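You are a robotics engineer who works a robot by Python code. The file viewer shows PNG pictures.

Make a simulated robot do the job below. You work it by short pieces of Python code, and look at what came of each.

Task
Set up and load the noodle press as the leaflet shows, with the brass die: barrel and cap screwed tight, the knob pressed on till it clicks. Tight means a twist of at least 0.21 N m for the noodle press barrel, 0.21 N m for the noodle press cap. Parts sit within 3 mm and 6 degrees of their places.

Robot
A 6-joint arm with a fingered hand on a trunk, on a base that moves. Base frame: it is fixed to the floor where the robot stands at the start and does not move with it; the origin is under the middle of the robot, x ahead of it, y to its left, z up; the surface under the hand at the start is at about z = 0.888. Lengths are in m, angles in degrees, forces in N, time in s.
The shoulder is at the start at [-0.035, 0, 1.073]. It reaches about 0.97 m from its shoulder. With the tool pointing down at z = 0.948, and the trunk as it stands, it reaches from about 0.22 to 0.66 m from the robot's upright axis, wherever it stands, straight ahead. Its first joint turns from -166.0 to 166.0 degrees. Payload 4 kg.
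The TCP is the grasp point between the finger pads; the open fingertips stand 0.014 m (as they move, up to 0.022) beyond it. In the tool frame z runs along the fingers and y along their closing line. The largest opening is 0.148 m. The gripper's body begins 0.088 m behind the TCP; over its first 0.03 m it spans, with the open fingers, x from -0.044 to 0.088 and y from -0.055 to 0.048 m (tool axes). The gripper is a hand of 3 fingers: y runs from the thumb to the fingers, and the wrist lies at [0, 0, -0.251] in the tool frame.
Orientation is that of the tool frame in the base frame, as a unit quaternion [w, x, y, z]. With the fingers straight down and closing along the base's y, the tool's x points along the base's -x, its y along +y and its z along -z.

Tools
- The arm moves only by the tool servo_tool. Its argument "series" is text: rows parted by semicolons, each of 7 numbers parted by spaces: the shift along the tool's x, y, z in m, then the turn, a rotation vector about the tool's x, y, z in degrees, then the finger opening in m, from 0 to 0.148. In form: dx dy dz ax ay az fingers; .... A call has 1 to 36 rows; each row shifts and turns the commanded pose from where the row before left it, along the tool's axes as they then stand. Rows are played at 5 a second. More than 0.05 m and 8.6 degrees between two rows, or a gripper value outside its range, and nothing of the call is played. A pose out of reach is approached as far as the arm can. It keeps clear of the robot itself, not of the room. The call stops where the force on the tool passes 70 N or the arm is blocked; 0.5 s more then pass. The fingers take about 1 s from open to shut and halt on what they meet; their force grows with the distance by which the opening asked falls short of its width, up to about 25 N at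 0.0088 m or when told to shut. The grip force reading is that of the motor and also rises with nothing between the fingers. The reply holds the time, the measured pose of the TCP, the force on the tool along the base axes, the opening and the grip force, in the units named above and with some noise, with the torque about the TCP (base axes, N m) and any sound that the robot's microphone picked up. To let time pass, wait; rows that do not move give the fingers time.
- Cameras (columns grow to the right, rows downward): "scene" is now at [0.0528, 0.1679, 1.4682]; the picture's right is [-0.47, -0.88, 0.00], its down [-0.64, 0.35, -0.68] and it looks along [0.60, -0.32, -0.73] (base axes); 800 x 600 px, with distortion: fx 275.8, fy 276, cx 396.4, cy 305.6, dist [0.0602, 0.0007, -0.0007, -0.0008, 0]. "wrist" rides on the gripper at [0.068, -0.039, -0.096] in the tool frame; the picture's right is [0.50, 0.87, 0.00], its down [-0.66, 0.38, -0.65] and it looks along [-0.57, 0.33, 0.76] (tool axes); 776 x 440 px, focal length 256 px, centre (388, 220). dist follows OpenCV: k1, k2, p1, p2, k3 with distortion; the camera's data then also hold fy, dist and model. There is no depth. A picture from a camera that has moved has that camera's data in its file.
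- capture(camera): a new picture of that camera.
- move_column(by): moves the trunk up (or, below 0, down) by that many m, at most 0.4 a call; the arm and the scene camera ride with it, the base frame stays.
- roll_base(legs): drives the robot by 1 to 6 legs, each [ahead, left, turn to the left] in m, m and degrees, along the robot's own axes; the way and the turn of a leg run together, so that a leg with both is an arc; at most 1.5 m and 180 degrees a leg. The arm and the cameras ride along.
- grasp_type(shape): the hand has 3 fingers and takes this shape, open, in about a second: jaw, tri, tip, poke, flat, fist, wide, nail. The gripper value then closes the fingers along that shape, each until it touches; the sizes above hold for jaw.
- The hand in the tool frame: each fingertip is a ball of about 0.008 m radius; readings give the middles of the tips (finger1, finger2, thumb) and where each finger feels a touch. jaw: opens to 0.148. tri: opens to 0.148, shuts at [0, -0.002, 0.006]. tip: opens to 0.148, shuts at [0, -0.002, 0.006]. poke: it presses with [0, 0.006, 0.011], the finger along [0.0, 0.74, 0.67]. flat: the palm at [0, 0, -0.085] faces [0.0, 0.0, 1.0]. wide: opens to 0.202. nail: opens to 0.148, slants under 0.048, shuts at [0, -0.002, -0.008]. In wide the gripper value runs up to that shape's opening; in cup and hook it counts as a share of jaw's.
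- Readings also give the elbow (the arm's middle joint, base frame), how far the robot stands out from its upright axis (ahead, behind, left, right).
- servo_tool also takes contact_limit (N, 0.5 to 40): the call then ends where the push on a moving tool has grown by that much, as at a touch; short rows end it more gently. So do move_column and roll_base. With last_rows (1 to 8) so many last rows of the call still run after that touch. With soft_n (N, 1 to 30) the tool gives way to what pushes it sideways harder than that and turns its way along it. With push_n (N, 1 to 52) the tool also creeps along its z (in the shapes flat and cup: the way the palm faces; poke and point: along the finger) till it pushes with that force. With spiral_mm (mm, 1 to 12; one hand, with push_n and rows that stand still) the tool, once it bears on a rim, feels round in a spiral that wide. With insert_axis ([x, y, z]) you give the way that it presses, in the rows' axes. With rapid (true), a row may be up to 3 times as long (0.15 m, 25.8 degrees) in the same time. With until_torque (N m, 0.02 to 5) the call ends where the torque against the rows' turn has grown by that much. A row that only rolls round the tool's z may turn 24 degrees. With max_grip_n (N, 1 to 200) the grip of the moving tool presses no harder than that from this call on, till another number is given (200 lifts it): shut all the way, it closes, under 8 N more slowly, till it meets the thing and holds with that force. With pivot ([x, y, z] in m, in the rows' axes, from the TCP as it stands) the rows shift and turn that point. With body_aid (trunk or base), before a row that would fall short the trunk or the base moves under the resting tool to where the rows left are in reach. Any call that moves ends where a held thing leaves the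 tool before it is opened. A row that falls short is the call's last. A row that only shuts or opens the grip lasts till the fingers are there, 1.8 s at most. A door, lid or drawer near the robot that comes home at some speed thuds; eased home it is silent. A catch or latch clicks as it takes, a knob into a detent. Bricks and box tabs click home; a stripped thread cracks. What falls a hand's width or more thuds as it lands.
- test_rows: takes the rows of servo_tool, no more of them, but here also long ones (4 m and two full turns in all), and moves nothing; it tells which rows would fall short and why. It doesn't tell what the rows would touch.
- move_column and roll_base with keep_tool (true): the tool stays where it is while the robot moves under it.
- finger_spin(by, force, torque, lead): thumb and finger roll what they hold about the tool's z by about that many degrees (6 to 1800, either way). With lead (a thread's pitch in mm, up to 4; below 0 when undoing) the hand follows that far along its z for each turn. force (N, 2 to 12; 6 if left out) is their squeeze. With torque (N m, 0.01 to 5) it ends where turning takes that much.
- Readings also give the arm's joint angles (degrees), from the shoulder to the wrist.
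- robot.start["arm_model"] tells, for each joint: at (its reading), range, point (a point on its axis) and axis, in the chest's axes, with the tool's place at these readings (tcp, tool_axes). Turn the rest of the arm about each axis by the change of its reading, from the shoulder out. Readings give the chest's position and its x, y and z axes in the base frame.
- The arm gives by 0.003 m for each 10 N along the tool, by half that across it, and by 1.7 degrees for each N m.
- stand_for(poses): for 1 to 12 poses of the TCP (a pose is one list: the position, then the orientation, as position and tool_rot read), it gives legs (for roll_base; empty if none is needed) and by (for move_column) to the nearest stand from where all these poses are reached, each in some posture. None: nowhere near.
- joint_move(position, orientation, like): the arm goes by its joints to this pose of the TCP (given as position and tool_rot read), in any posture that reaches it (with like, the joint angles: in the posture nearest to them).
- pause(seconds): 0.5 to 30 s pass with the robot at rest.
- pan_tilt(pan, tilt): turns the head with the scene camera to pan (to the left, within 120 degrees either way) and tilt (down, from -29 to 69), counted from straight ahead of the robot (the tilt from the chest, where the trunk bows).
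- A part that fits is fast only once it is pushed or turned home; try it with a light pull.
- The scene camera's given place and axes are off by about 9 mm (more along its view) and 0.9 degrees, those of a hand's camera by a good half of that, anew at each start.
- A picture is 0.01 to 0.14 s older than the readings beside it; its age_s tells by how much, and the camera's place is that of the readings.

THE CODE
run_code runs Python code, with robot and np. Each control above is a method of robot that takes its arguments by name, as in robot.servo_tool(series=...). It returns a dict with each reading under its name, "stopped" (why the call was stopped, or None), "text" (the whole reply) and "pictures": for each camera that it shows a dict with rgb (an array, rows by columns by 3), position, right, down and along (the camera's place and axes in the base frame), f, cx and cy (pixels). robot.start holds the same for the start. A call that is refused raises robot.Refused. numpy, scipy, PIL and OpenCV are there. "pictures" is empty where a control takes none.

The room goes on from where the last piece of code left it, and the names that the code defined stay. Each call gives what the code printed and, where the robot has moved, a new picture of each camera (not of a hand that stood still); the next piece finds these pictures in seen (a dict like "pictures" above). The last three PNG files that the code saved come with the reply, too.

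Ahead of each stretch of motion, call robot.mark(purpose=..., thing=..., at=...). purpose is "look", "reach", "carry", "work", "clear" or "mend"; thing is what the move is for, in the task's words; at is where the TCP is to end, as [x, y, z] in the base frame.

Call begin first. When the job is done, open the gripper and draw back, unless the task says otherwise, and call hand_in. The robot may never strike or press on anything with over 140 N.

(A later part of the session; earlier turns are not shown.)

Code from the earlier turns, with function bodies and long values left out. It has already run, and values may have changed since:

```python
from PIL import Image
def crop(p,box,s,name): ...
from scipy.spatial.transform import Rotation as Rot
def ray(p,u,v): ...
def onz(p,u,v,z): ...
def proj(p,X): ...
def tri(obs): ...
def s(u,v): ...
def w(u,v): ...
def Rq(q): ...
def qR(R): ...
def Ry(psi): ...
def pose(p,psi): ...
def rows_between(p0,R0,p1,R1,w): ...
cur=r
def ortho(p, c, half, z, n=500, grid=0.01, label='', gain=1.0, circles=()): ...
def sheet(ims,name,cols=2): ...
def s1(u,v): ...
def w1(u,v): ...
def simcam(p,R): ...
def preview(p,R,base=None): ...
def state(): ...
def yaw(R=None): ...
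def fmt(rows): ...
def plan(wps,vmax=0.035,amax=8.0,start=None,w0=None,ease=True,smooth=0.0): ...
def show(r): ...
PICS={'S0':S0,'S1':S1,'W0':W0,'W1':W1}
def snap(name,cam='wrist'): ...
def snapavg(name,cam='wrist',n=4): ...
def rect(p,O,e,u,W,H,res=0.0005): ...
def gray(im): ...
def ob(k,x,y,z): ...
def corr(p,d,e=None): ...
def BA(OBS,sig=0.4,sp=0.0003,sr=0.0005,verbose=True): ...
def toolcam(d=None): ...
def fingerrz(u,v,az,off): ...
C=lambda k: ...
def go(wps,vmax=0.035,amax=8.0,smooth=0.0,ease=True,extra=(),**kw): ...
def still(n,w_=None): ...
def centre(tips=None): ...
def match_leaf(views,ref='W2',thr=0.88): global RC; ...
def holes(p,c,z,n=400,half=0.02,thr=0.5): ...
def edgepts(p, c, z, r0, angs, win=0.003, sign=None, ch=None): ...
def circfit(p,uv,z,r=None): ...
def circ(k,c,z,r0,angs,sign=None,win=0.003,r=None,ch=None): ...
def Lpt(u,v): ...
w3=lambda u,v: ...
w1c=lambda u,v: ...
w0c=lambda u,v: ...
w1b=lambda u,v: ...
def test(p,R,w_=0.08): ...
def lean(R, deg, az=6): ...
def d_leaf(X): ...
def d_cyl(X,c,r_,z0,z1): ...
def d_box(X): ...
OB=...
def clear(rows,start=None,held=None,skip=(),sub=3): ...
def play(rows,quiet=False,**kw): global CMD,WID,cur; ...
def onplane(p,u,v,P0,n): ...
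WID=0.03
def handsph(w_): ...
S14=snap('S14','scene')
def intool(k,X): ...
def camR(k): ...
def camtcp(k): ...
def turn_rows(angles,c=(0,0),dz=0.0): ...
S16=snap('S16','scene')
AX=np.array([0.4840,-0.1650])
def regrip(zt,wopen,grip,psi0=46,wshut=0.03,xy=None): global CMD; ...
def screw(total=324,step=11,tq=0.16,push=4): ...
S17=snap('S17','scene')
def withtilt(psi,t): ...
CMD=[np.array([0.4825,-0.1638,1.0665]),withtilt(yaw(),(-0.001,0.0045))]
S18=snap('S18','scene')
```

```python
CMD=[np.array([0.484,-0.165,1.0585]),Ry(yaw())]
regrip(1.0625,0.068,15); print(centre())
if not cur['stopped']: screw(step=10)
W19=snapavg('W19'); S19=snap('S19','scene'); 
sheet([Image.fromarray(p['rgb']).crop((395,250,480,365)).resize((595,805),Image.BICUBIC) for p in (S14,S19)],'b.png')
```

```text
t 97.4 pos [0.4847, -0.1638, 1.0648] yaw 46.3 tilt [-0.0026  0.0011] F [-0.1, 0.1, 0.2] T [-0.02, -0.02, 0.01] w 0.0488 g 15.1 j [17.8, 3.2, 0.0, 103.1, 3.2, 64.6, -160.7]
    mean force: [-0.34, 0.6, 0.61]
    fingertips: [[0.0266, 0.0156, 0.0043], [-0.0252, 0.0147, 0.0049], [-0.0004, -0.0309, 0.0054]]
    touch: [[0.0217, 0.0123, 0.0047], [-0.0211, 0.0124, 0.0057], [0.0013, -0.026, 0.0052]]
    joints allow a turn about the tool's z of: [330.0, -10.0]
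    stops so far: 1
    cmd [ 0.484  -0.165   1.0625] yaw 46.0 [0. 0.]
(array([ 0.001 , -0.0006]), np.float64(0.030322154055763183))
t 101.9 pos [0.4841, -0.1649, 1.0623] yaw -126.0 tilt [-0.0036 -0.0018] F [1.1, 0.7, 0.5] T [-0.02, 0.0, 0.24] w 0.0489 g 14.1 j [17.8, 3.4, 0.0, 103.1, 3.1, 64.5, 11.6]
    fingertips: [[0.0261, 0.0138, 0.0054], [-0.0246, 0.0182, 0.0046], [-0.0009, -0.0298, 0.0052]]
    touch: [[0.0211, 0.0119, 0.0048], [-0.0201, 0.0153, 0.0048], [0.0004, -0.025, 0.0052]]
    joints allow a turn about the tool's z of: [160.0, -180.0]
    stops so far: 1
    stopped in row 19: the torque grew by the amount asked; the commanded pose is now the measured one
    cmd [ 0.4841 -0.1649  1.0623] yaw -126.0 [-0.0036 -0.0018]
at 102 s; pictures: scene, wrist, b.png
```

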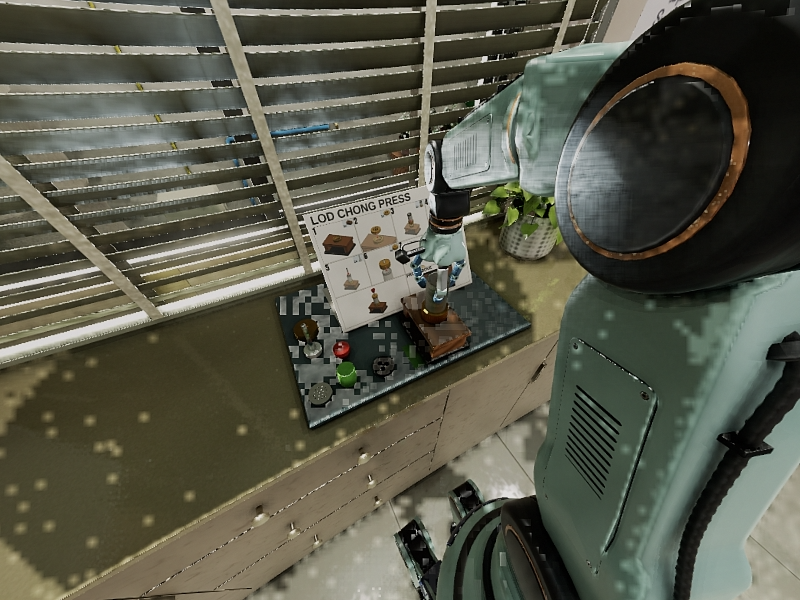

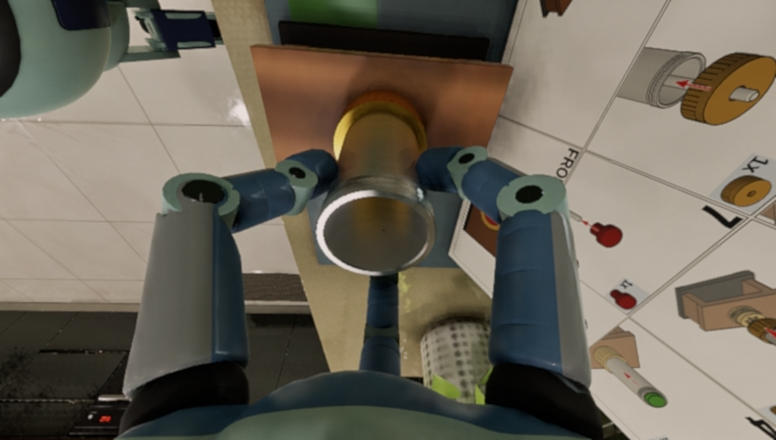

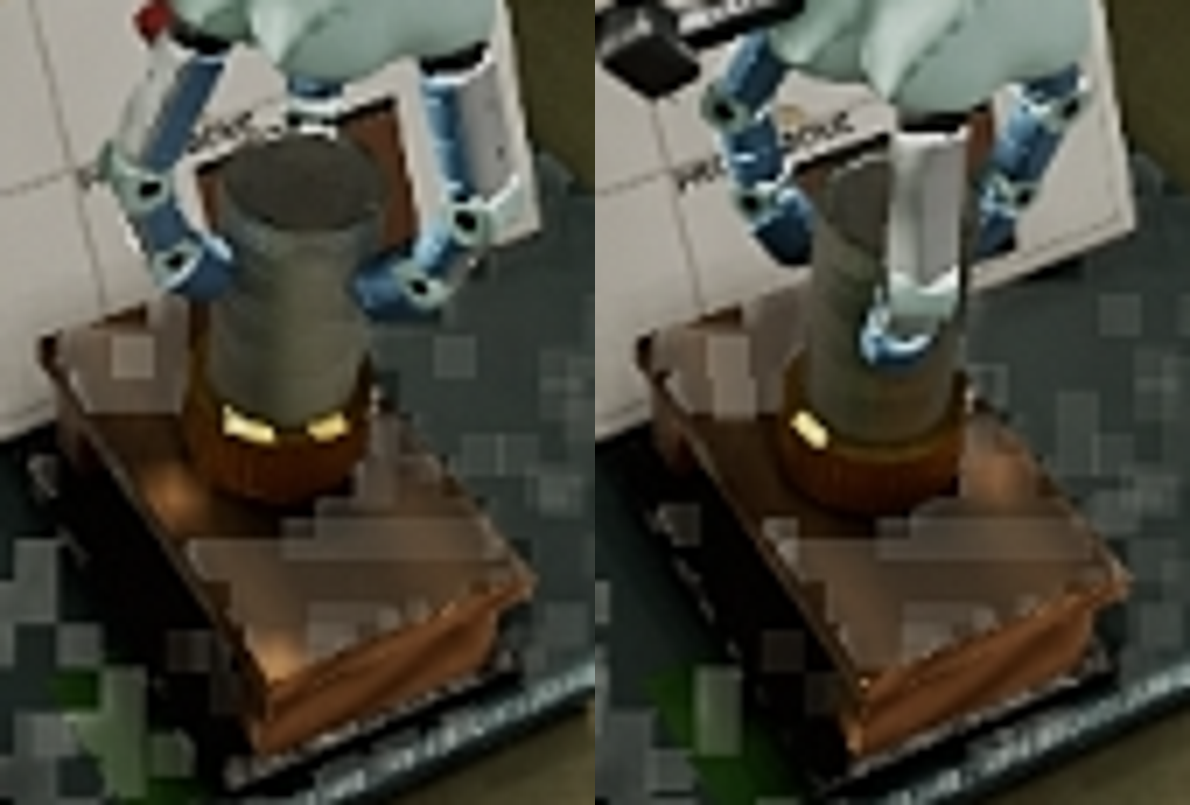

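```python
play([[0,0,0,0,0,1.5,WID] for a in range(14)],until_torque=0.12,max_grip_n=22)
r=robot.pause(seconds=0.5); cur=r; show(r)
W20=snapavg('W20'); S20=snap('S20','scene'); 
sheet([Image.fromarray(p['rgb']).crop((395,250,480,365)).resize((595,805),Image.BICUBIC) for p in (S19,S20)],'b.png')
```

```text
t 102.9 pos [0.4842, -0.1644, 1.0622] yaw -127.2 tilt [-0.     -0.0045] F [-0.6, 1.5, 0.7] T [-0.06, -0.03, 0.32] w 0.0488 g 21.8 j [17.6, 3.3, 0.0, 103.3, 3.0, 64.1, 13.1]
    fingertips: [[0.0254, 0.0149, 0.0056], [-0.0249, 0.0181, 0.0045], [0.0004, -0.0302, 0.0041]]
    touch: [[0.021, 0.0129, 0.0052], [-0.0208, 0.0153, 0.0051], [-0.0001, -0.0252, 0.004]]
    joints allow a turn about the tool's z of: [160.0, -180.0]
    stops so far: 1
    stopped in row 3: the torque grew by the amount asked; the commanded pose is now the measured one
    cmd [ 0.4842 -0.1644  1.0622] yaw -127.2 [-0.     -0.0045]
t 103.4 pos [0.4854, -0.1636, 1.0613] yaw -127.2 tilt [-0.     -0.0045] F [0.1, 0.4, 0.9] T [-0.05, -0.06, 0.33] w 0.0488 g 22.0 j [17.6, 3.3, 0.0, 103.3, 3.0, 64.1, 13.0]
    mean force: [0.27, 1.17, -0.11]
    fingertips: [[0.0254, 0.0149, 0.0056], [-0.0248, 0.0171, 0.006], [0.0004, -0.0302, 0.0041]]
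    touch: [[0.0199, 0.0128, 0.0049], [-0.0213, 0.0138, 0.0055], [0.0003, -0.0251, 0.0036]]
    stops so far: 1
at 103 s; pictures: scene, wrist, b.png
```

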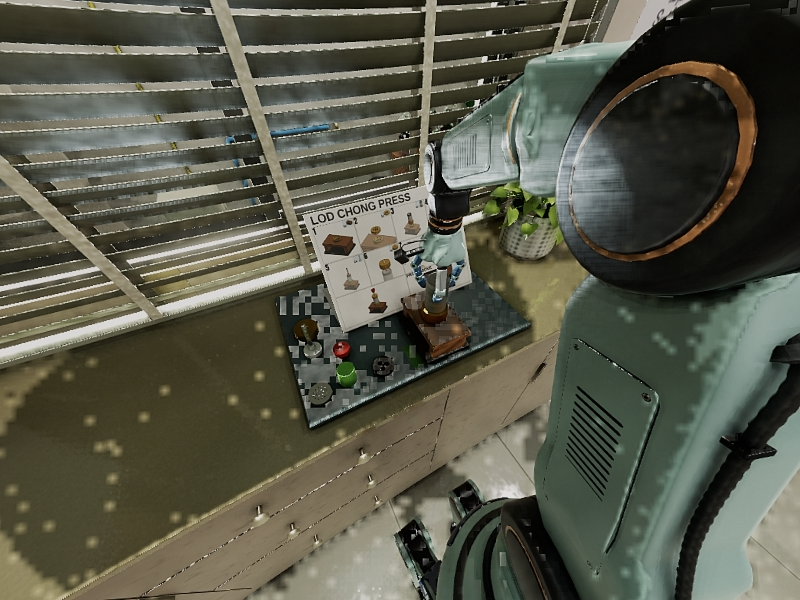

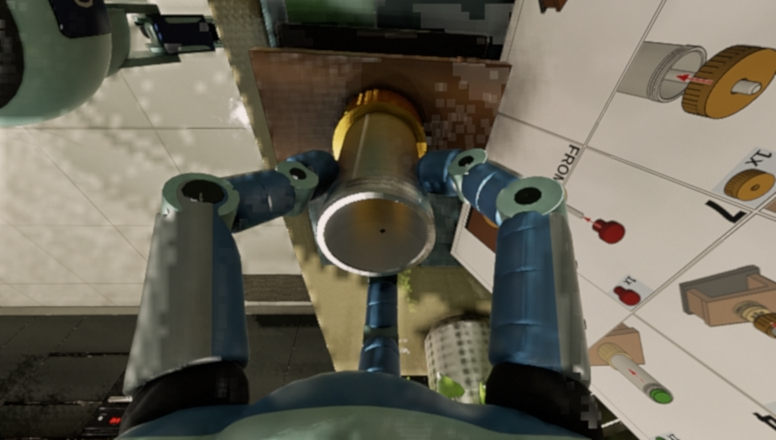

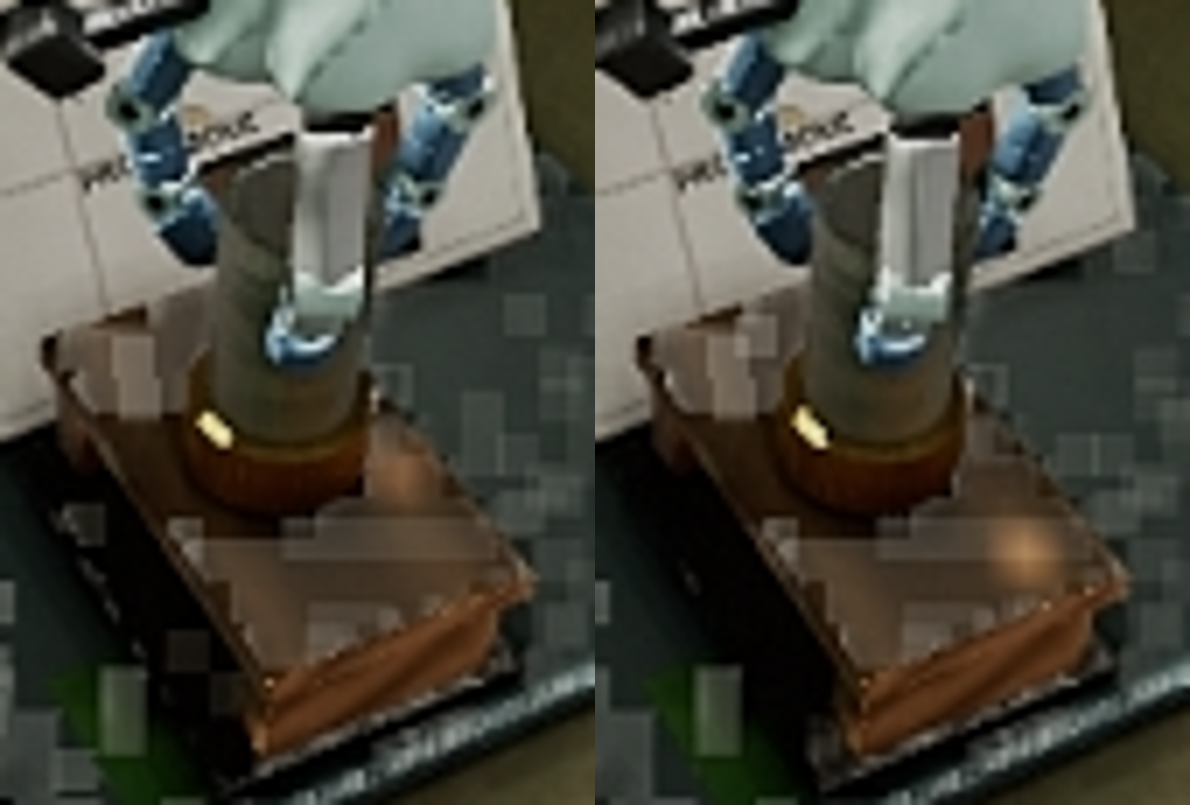

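```python
ims=[]
for k,(u,v) in (('W1',(405,113)),('W13',(422,272)),('W16',(318,270)),('W18',(316,274))):
    ims.append(Image.fromarray(PICS[k]['rgb']).crop((u-30,v-30,u+30,v+30)).resize((480,480),Image.BICUBIC))
sheet(ims,'a.png',2)
def greenmask(p):
    a=p['rgb'].astype(int); return (a[...,1]>a[...,0]+18)&(a[...,1]>a[...,2]+30)
sheet([ortho(C(k),(0.488,0.079),0.04,z,n=350,label=k,gain=1.2) for z in (0.9,0.94) for k in ('W1','W13','W16','W18')],'b.png',4)
```

```text
at 103 s; pictures: a.png, b.png
```

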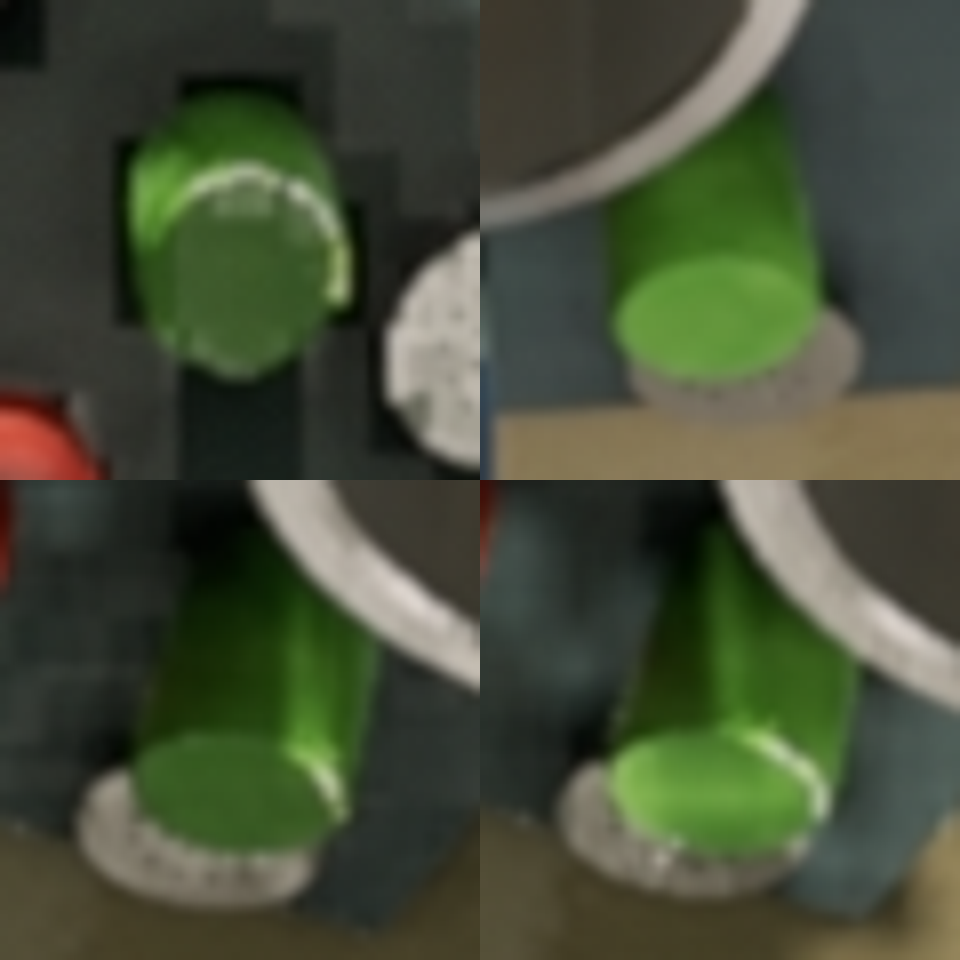

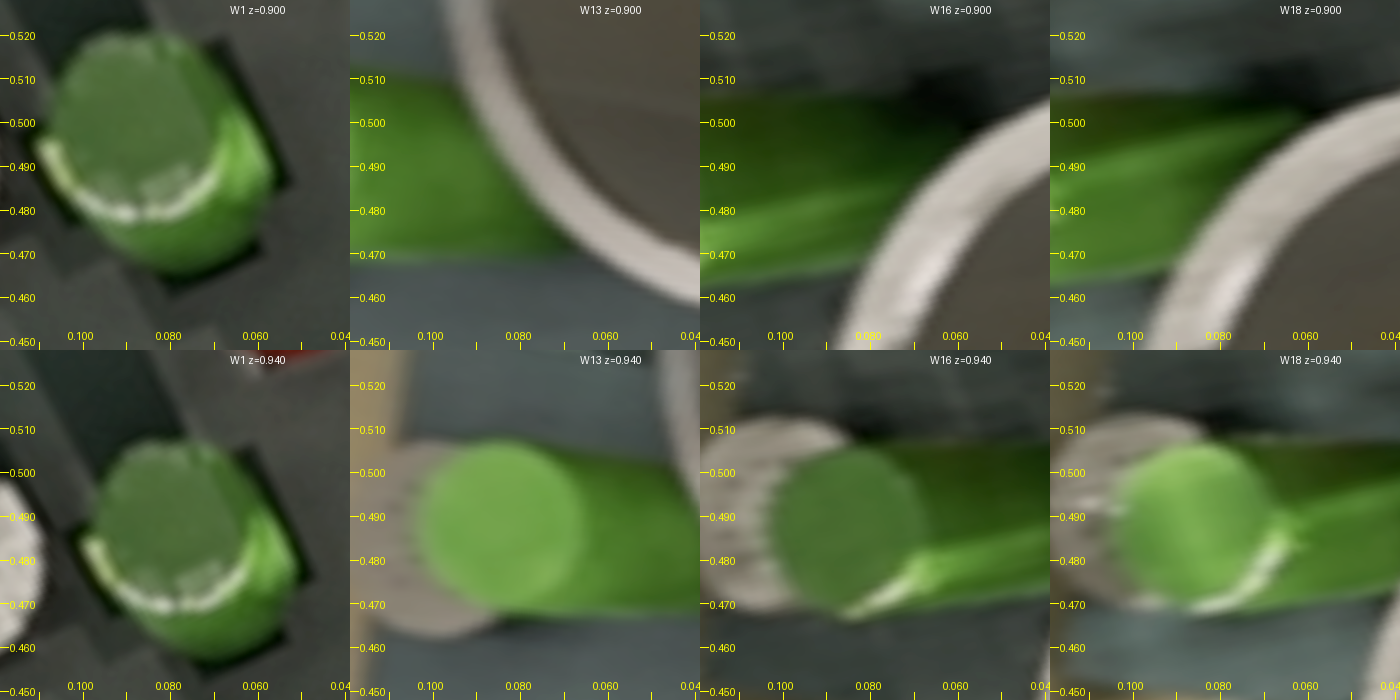

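```python
OB.pop('barrel'); OB.pop('nut'); OB['press']=((0.4838,-0.165),0.0258,0.97,1.083); HW=0.0
DO=np.array([0.4865,0.078]); RD=Ry(-110)
CMD=[np.array([0.4846,-0.1642,1.0618]),withtilt(-127.2,(0,-0.0045))]
robot.mark(purpose="clear",thing="barrel",at=[0.484,-0.165,1.115])
play([[0,0,0,0,0,0,0.056],[0,0,0,0,0,0,0.068]]+plan([((0.484,-0.1648,1.115),Ry(-127),0.07)],0.03,start=tuple(CMD),w0=0.07))
W21=snapavg('W21')
for z in (1.079,1.0815,1.084): print(z,circ('W21',AX,z,0.0222,range(0,360,6),None,0.002))
robot.mark(purpose="reach",thing="dough",at=[0.4865,0.078,0.942])
rows=plan([((0.485,-0.07,1.115),Ry(-120),0.066),((*DO,1.03),RD,0.062),((*DO,0.985),RD,0.062)],0.04,start=tuple(CMD),smooth=0.8); clear(rows)
play(rows)
W22=snapavg('W22')
sheet([ortho(C('W21'),AX,0.04,1.0815,n=500,circles=[(*AX,0.0222)],gain=1.2),ortho(C('W22'),DO,0.04,0.9446,n=500,circles=[(*DO,0.0185)],gain=1.2)],'b.png')
```

```text
t 105.8 pos [0.4838, -0.1661, 1.1166] yaw -127.8 tilt [-0.0009 -0.0027] F [-0.2, 0.4, 0.0] T [0.0, 0.0, -0.01] w 0.0704 g 0.2 j [18.3, 1.0, 0.0, 97.0, 3.0, 72.7, 13.3]
    fingertips: [[0.0369, 0.021, 0.0055], [-0.0371, 0.0204, 0.0059], [0.0001, -0.0428, 0.0056]]
    joints allow a turn about the tool's z of: [160.0, -180.0]
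    stops so far: 1
    cmd [ 0.484  -0.1648  1.115 ] yaw -127.0 [-0. -0.]
1.079 (array([ 0.4827, -0.1661,  0.0221]), np.float64(0.09), 60)
1.0815 (array([ 0.4828, -0.165 ,  0.0219]), np.float64(0.18), 60)
1.084 (array([ 0.4836, -0.1642,  0.022 ]), np.float64(0.12), 60)
press 16 mm (row 2, [-0.04  0.02  0.  ]); dough 28 mm (row 9, [0.03 0.02 0.  ])
t 108.2 pos [0.4899, 0.0791, 0.9863] yaw -110.5 tilt [-0.0034  0.0049] F [-0.3, 0.1, -0.2] T [-0.04, 0.04, -0.03] w 0.0615 g 0.1 j [-17.4, 5.9, 0.0, 113.6, -3.3, 51.4, 34.2]
    fingertips: [[0.0336, 0.0193, 0.0057], [-0.0337, 0.0191, 0.0062], [0.0001, -0.038, 0.0062]]
    joints allow a turn about the tool's z of: [130.0, -200.0]
    stops so far: 1
    cmd [0.4865 0.078  0.985 ] yaw -110.0 [-0. -0.]
at 108 s; pictures: scene, wrist, b.png
```

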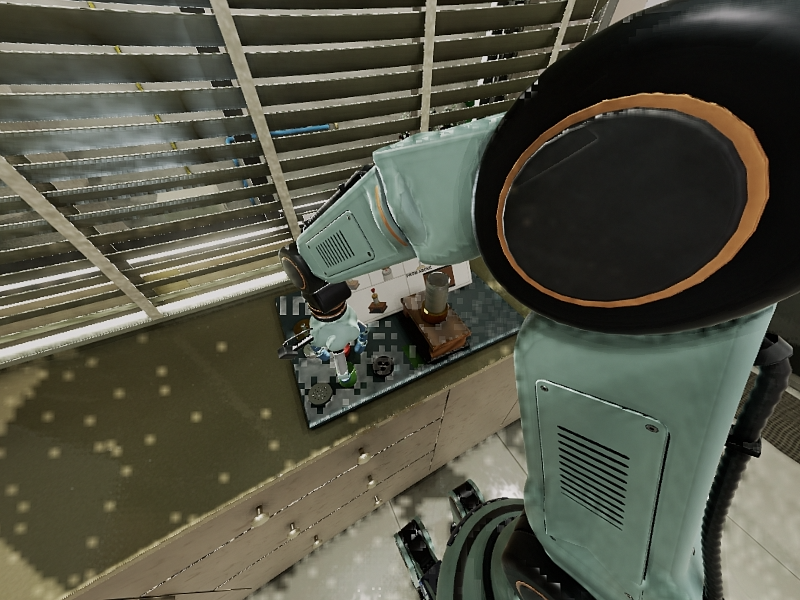

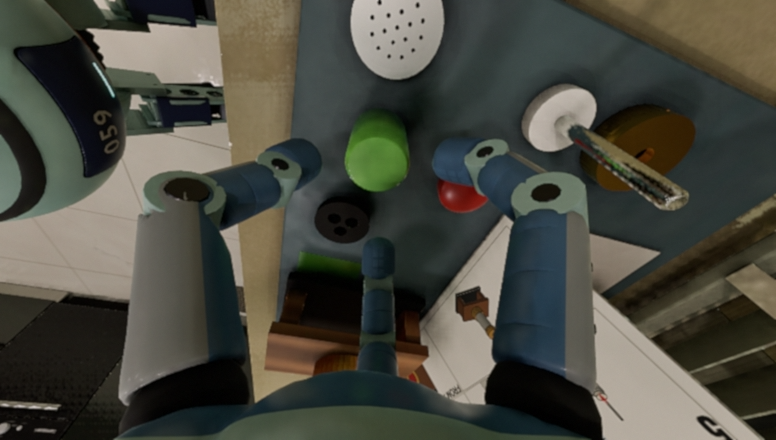

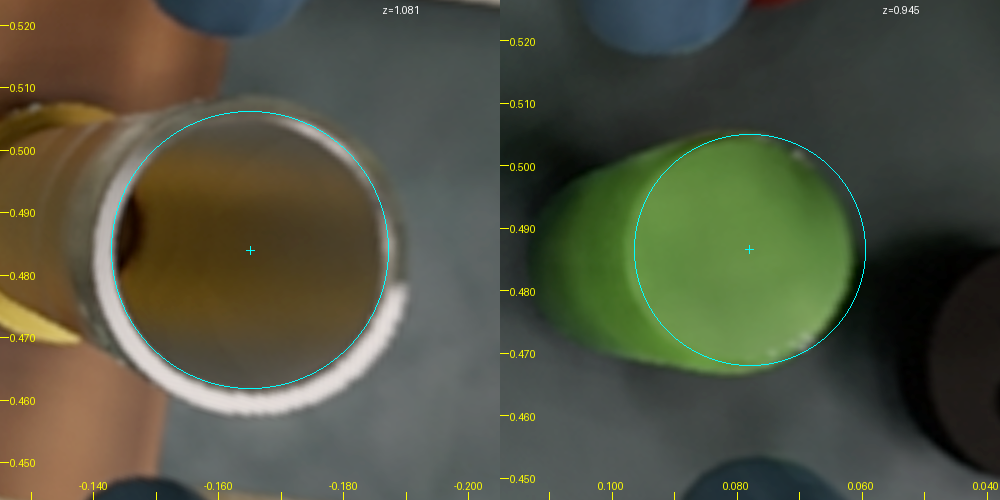

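```python
def resync(k=0.6):
    global CMD
    pm,Rm=state(); CMD=[CMD[0]+k*(pm-CMD[0]),CMD[1]*Rot.from_rotvec(k*(CMD[1].inv()*Rm).as_rotvec())]
resync(0.7)
DO=np.array([0.4862,0.0793])
rows=plan([((*DO,0.965),RD,0.06),((*DO,0.9395),RD,0.058)],0.015,start=tuple(CMD)); clear(rows)
play(rows+still(1,0.058))
W23=snapavg('W23')
sheet([ortho(C('W23'),DO,0.04,0.944,n=500,circles=[(*cur['position'][:2],0.018)],gain=1.2)],'b.png',1)
```

```text
dough 4 mm (row 5, [0.03 0.02 0.  ]); mat 25 mm (row 5, [0.03 0.02 0.  ]); steel 25 mm (row 5, [0.03 0.02 0.  ]); knob 28 mm (row 5, [0.03 0.02 0.  ]); black 29 mm (row 5, [-0.03  0.02  0.  ])
t 109.8 pos [0.4862, 0.0787, 0.9389] yaw -110.5 tilt [0.0016 0.0011] F [-0.7, 0.0, 0.4] T [0.02, 0.01, 0.01] w 0.0585 g 0.1 j [-17.2, 9.8, 0.0, 117.4, -4.1, 43.3, 35.0]
    fingertips: [[0.0323, 0.0193, 0.006], [-0.032, 0.0186, 0.0067], [0.0005, -0.0375, 0.0057]]
    joints allow a turn about the tool's z of: [130.0, -200.0]
    stops so far: 1
    cmd [0.4862 0.0793 0.9395] yaw -110.0 [ 0. -0.]
at 110 s; pictures: scene, wrist, b.png
```

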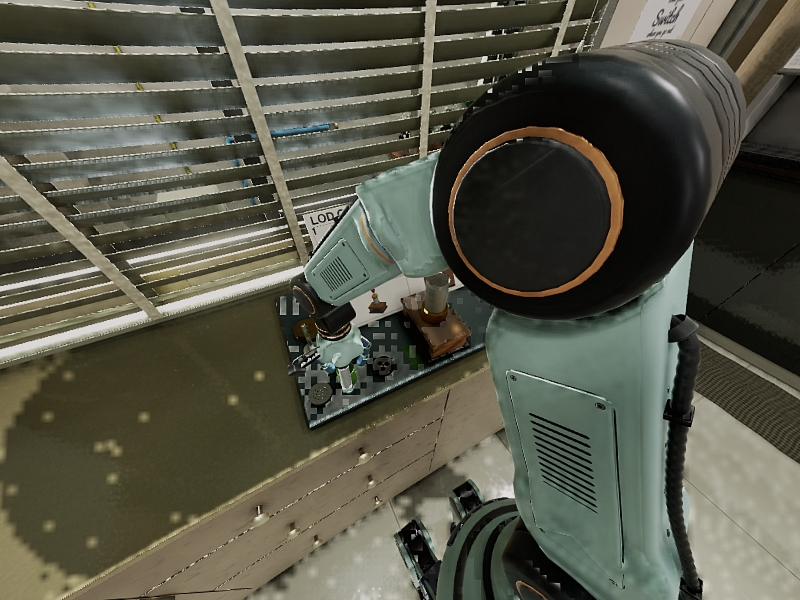

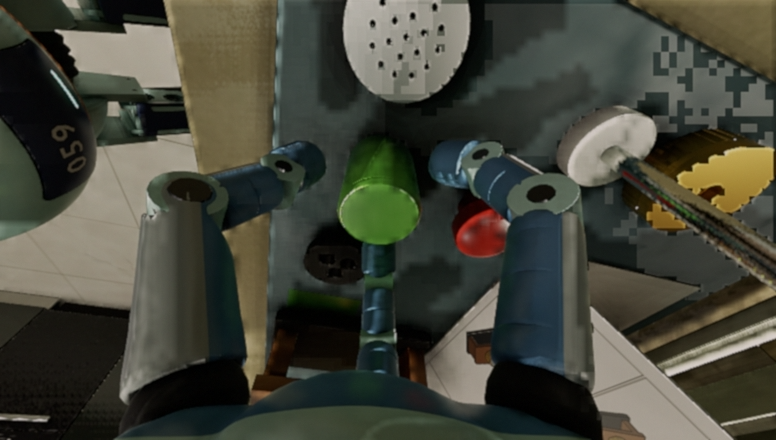

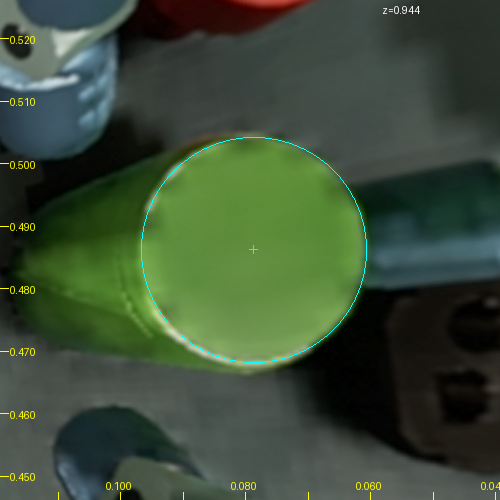

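```python
play([[0,0,0,0,0,0,0.046],[0,0,0,0,0,0,0.038],[0,0,0,0,0,0,0.028],[0,0,0,0,0,0,0.028]],max_grip_n=6); print(centre())
W24=snapavg('W24')
AX=np.array([0.4836,-0.1650])
if 0.033<cur['width']<0.044 and cur['gripper_force']>4:
    OB.pop('dough'); HW=0.038
    held=np.array([[0,0,z,0.02] for z in (0.0,0.02)])
    robot.mark(purpose="carry",thing="dough",at=[0.4836,-0.165,1.10])
    rows=plan([((*DO,0.97),RD,0.028),((0.486,0.05,1.10),RD,0.028),((0.485,-0.06,1.15),RD,0.028),((*AX,1.15),RD,0.028),((*AX,1.132),RD,0.028)],0.035,start=tuple(CMD),smooth=0.6); clear(rows,held=held)
    play(rows+still(2)); print(centre())
    W25=snapavg('W25')
    sheet([Image.fromarray((255*(p['rgb']/255.)**0.8).astype(np.uint8)).crop((300,80,460,280)).resize((640,800),Image.BICUBIC) for p in (W24,W25)],'a.png')
```

```text
t 111.8 pos [0.4862, 0.0787, 0.939] yaw -110.5 tilt [0.0033 0.0023] F [0.1, -0.3, 0.5] T [0.06, -0.03, 0.01] w 0.0392 g 5.4 j [-17.2, 9.8, 0.0, 117.4, -4.1, 43.4, 35.0]
    mean force: [0.19, 0.01, -0.03]
    fingertips: [[0.0212, 0.0138, 0.0049], [-0.0217, 0.0126, 0.0056], [0.0002, -0.0275, 0.0042]]
    touch: [[0.0166, 0.0094, 0.0046], [-0.0172, 0.0103, 0.0046], [0.0, -0.0208, 0.0049]]
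    joints allow a turn about the tool's z of: [130.0, -200.0]
    stops so far: 1
    cmd [0.4862 0.0793 0.9395] yaw -110.0 [ 0. -0.]
(array([ 0.0002, -0.0015]), np.float64(0.026008872660838844))
mat 3 mm (row 0, [0.   0.   0.02]); press 9 mm (row 13, [0.   0.   0.02]); steel 23 mm (row 0, [0.   0.   0.02]); knob 29 mm (row 0, [0.   0.   0.02]); black 37 mm (row 0, [-0.02  0.01  0.  ])
t 115.1 pos [0.4814, -0.1662, 1.1332] yaw -110.0 tilt [ 0.0023 -0.0033] F [0.0, -0.3, -1.4] T [-0.01, 0.05, 0.02] w 0.0392 g 6.3 j [18.7, 0.4, 0.0, 95.1, 3.1, 75.1, -4.7]
    mean force: [0.09, -0.5, -0.72]
    fingertips: [[0.0212, 0.0138, 0.0049], [-0.0217, 0.0126, 0.0056], [-0.0002, -0.0257, 0.0053]]
    touch: [[0.0159, 0.0101, 0.0055], [-0.0166, 0.0098, 0.0049], [-0.0002, -0.0205, 0.005]]
    joints allow a turn about the tool's z of: [170.0, -160.0]
    stops so far: 1
    cmd [ 0.4836 -0.165   1.132 ] yaw -110.0 [-0.  0.]
(array([ 0.0001, -0.0003]), np.float64(0.02537112211767157))
at 115 s; pictures: scene, wrist, a.png
```

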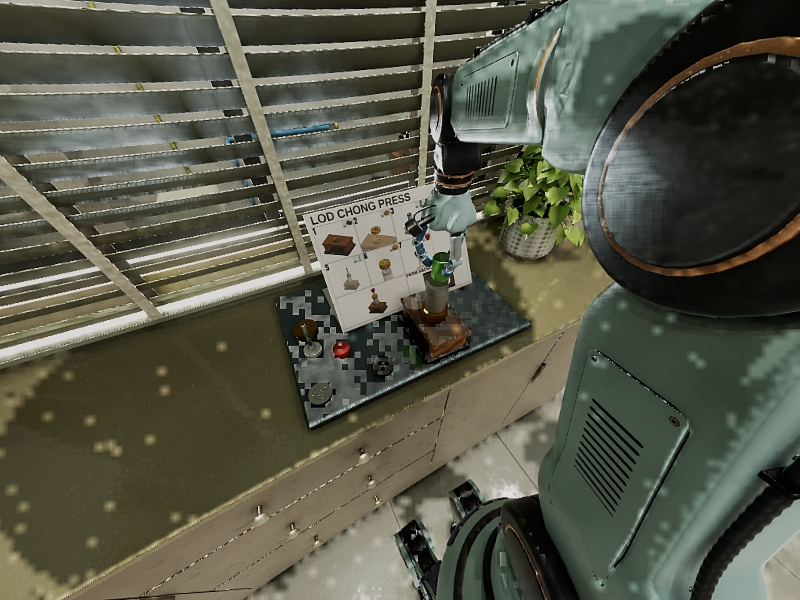

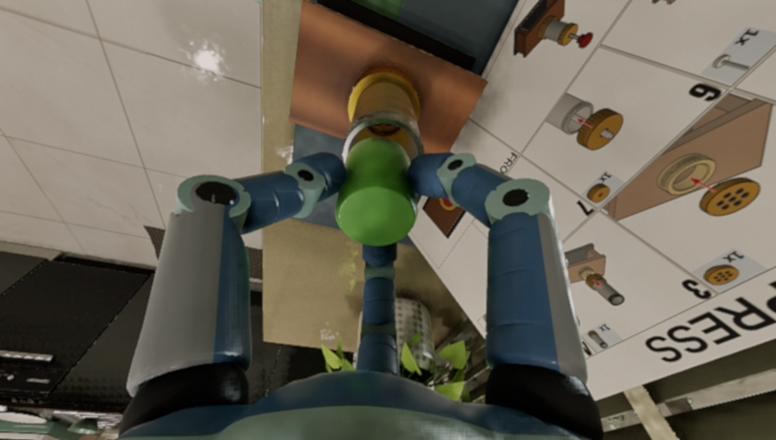

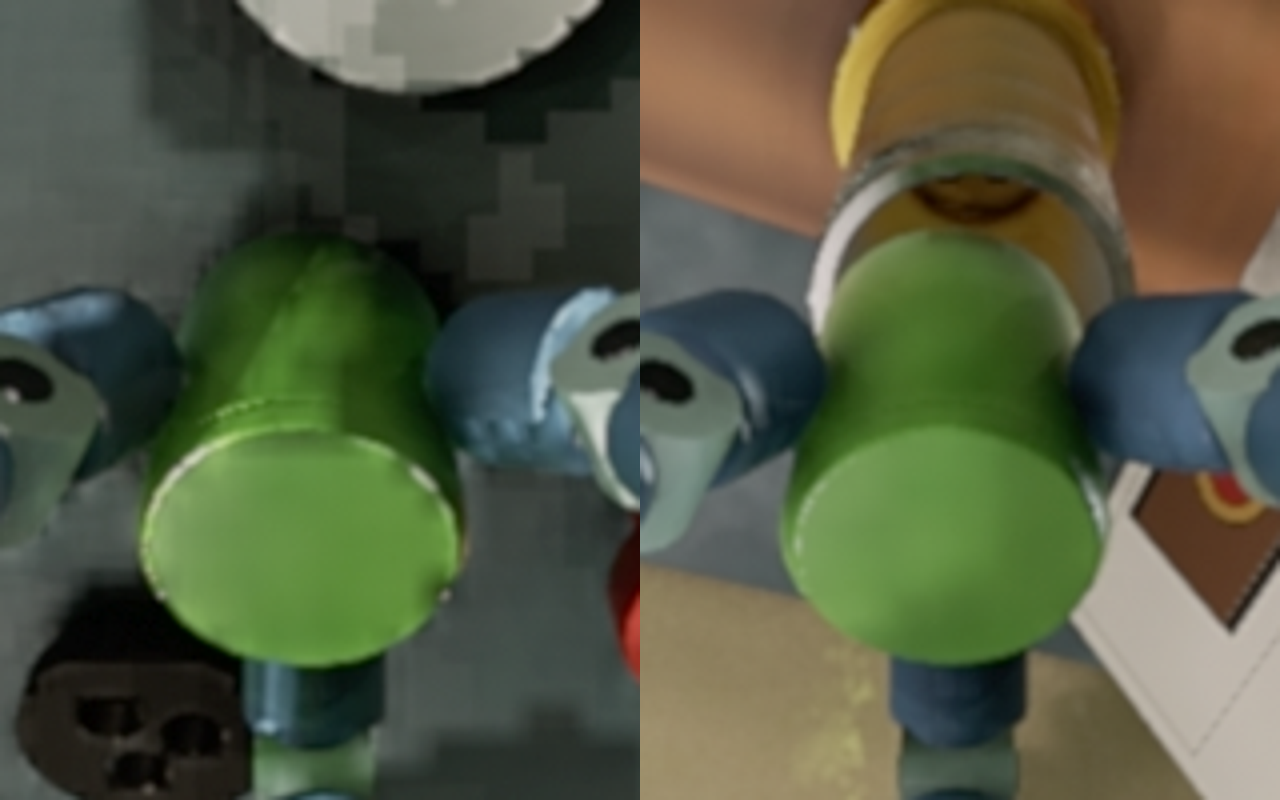

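```python
t=camtcp('W25'); print(t)
a=circ('W25',AX,1.0815,0.0222,range(100-75,100+75,4),None,0.002,r=0.0221); print('barrel',a)
b=circ('W25',t[:2],t[2]+0.005,0.018,range(0,360,6),None,0.0015); print('dough top',b)
c=circ('W25',t[:2],t[2]-0.039,0.018,range(100-50,100+50,4),None,0.003,r=0.018,ch=(-1,1,0)); print('dough bottom',c)
sheet([ortho(C('W25'),AX,0.04,1.0815,n=500,circles=[(*a[0][:2],0.0221)]),ortho(C('W25'),AX,0.04,t[2]+0.005,n=500,circles=[(*b[0][:2],0.018)]),ortho(C('W25'),AX,0.04,t[2]-0.039,n=500,circles=[(*c[0][:2],0.018)])],'a.png',3)
```

```text
[ 0.4806 -0.1673  1.1333]
barrel (array([ 0.4825, -0.1655,  0.0222]), np.float64(0.13), 38)
dough top (array([ 0.4805, -0.1678,  0.018 ]), np.float64(0.14), 60)
dough bottom (array([ 0.4798, -0.165 ,  0.018 ]), np.float64(0.23), 25)
at 115 s; pictures: a.png
```

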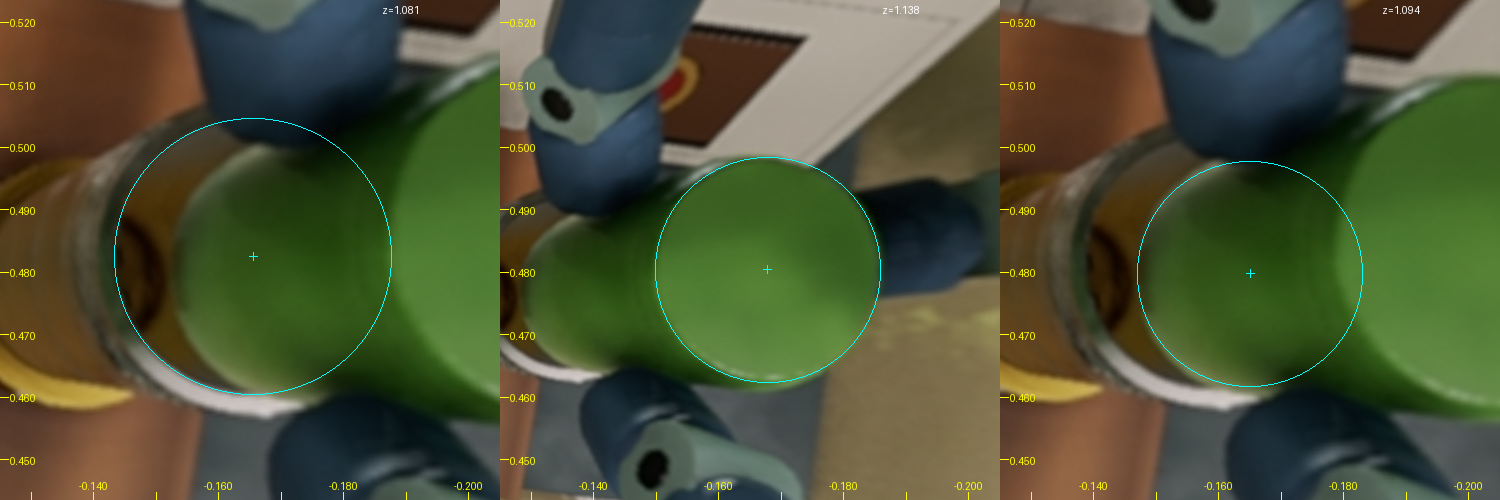

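```python
CMD=[CMD[0]-np.array([0.0022,0.0017,-0.001]),CMD[1]]
go([((*AX,1.126),RD,0.028),((*AX,1.0975),RD,0.028)],vmax=0.004,ease=False,contact_limit=2.5)
W26=snapavg('W26'); crop(W26,(300,100,460,280),4,'a.png')
```

```text
t 117.6 pos [0.4854, -0.1651, 1.1006] yaw -110.0 tilt [ 0.0039 -0.0021] F [0.8, -0.4, 0.8] T [0.01, -0.07, -0.01] w 0.0392 g 5.7 j [18.0, 1.6, 0.0, 98.9, 3.1, 70.0, -4.3]
    fingertips: [[0.0212, 0.0138, 0.0049], [-0.0217, 0.0126, 0.0056], [-0.0002, -0.0257, 0.0053]]
    touch: [[0.0168, 0.0101, 0.0074], [-0.0164, 0.01, 0.0052], [-0.0011, -0.0203, 0.0053]]
    joints allow a turn about the tool's z of: [170.0, -160.0]
    stops so far: 1
    stopped in row 9: the force on the tool changed by as much as was asked; the commanded pose now lies on the row's line, as far along as the tool got
    cmd [ 0.4836 -0.165   1.1007] yaw -110.0 [-0. -0.]
at 118 s; pictures: scene, wrist, a.png
```

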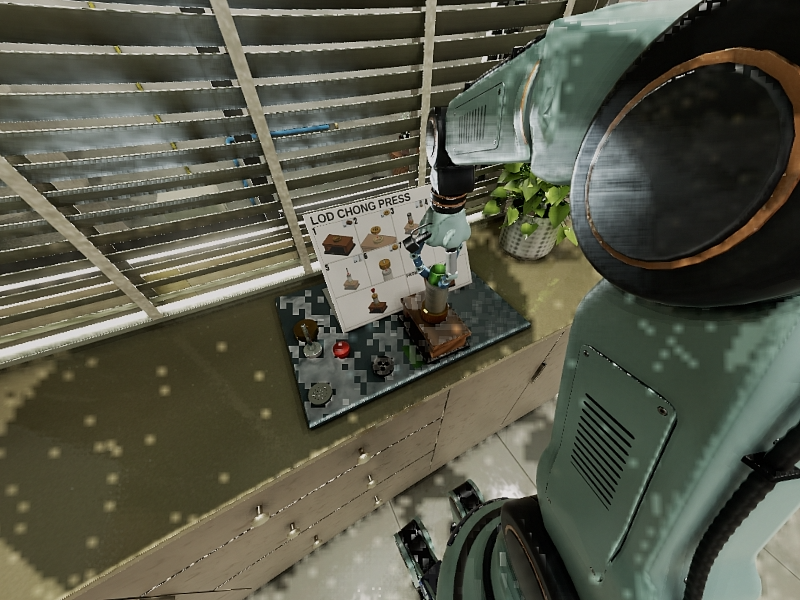

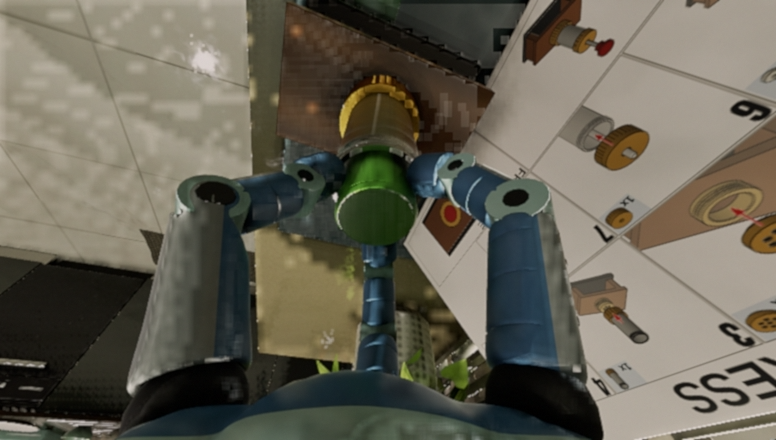

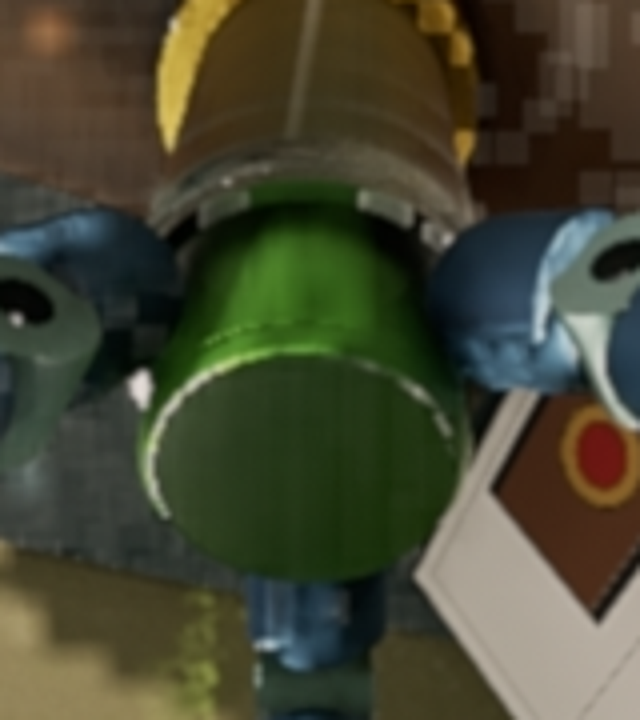

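```python
robot.mark(purpose="clear",thing="dough",at=[0.4836,-0.165,1.13])
play([[0,0,-0.001,0,0,0,0.040],[0,0,0,0,0,0,0.046],[0,0,0,0,0,0,0.052],[0,0,-0.004,0,0,0,0.054],[0,0,-0.012,0,0,0,0.054],[0,0,-0.012,0,0,0,0.054],[0,0,-0.005,0,0,0,0.054]])
W27=snapavg('W27'); S27=snap('S27','scene'); crop(W27,(300,60,460,240),5,'a.png')
```

```text
t 120.1 pos [0.4826, -0.1644, 1.1355] yaw -110.0 tilt [ 0.0023 -0.0033] F [0.5, -0.3, -0.5] T [0.02, 0.01, 0.03] w 0.0556 g 0.0 j [18.3, 0.5, 0.0, 94.7, 3.0, 75.4, -4.2]
    fingertips: [[0.0303, 0.0174, 0.0057], [-0.0297, 0.0179, 0.0056], [0.0001, -0.0347, 0.0061]]
    joints allow a turn about the tool's z of: [170.0, -160.0]
    stops so far: 1
    cmd [ 0.4836 -0.165   1.1347] yaw -110.0 [-0. -0.]
at 120 s; pictures: scene, wrist, a.png
```

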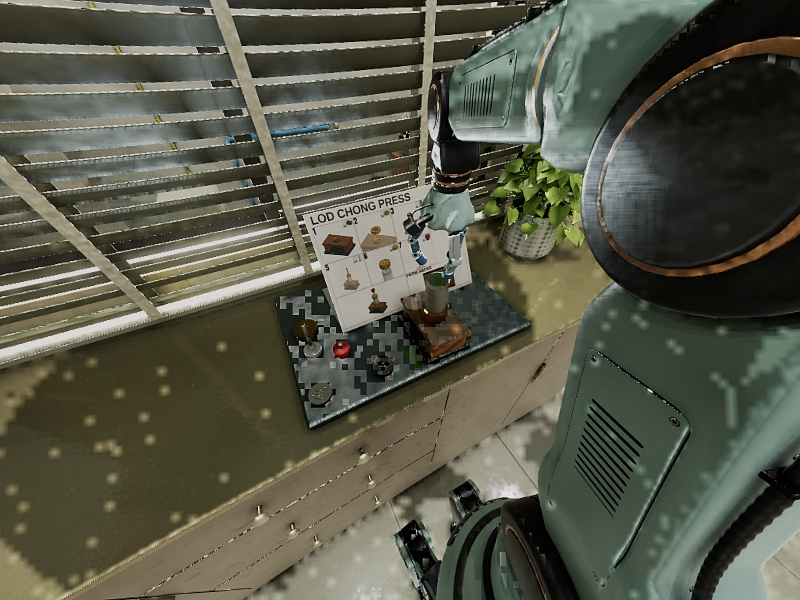

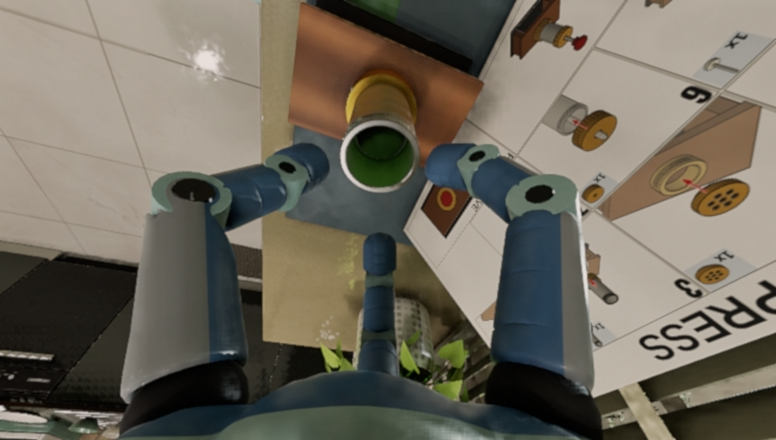

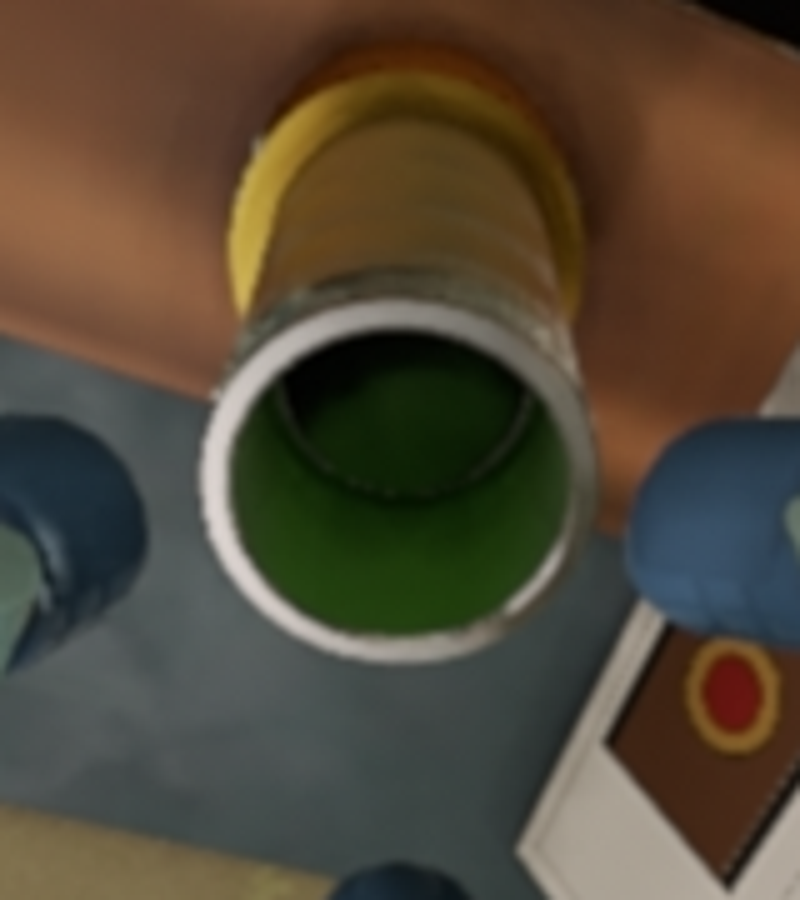

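```python
print(circ('W27',AX,1.0815,0.0222,range(0,360,6),None,0.002))
sheet([ortho(C('W27'),AX,0.035,1.035,n=450,circles=[(*AX,0.018)],gain=1.8)]+[Image.fromarray(PICS[k]['rgb']).crop((u-w_,v-w_,u+w_,v+w_)).resize((450,450),Image.BICUBIC) for k,(u,v),w_ in (('W22',(665,190),45),('W13',(348,320),30),('W2',(615,76),30),('W9',(170,25),45),('W22',(562,120),45))],'a.png',3)
PL=np.array([0.602,0.110])
sheet([ortho(C(k),PL,0.035,0.91,n=450,label=k,circles=[(*PL,0.021)]) for k in ('W2','W3','W22','W23','W13','W9')],'b.png',3)
```

```text
(array([ 0.483 , -0.1645,  0.0218]), np.float64(0.14), 60)
at 120 s; pictures: a.png, b.png
```

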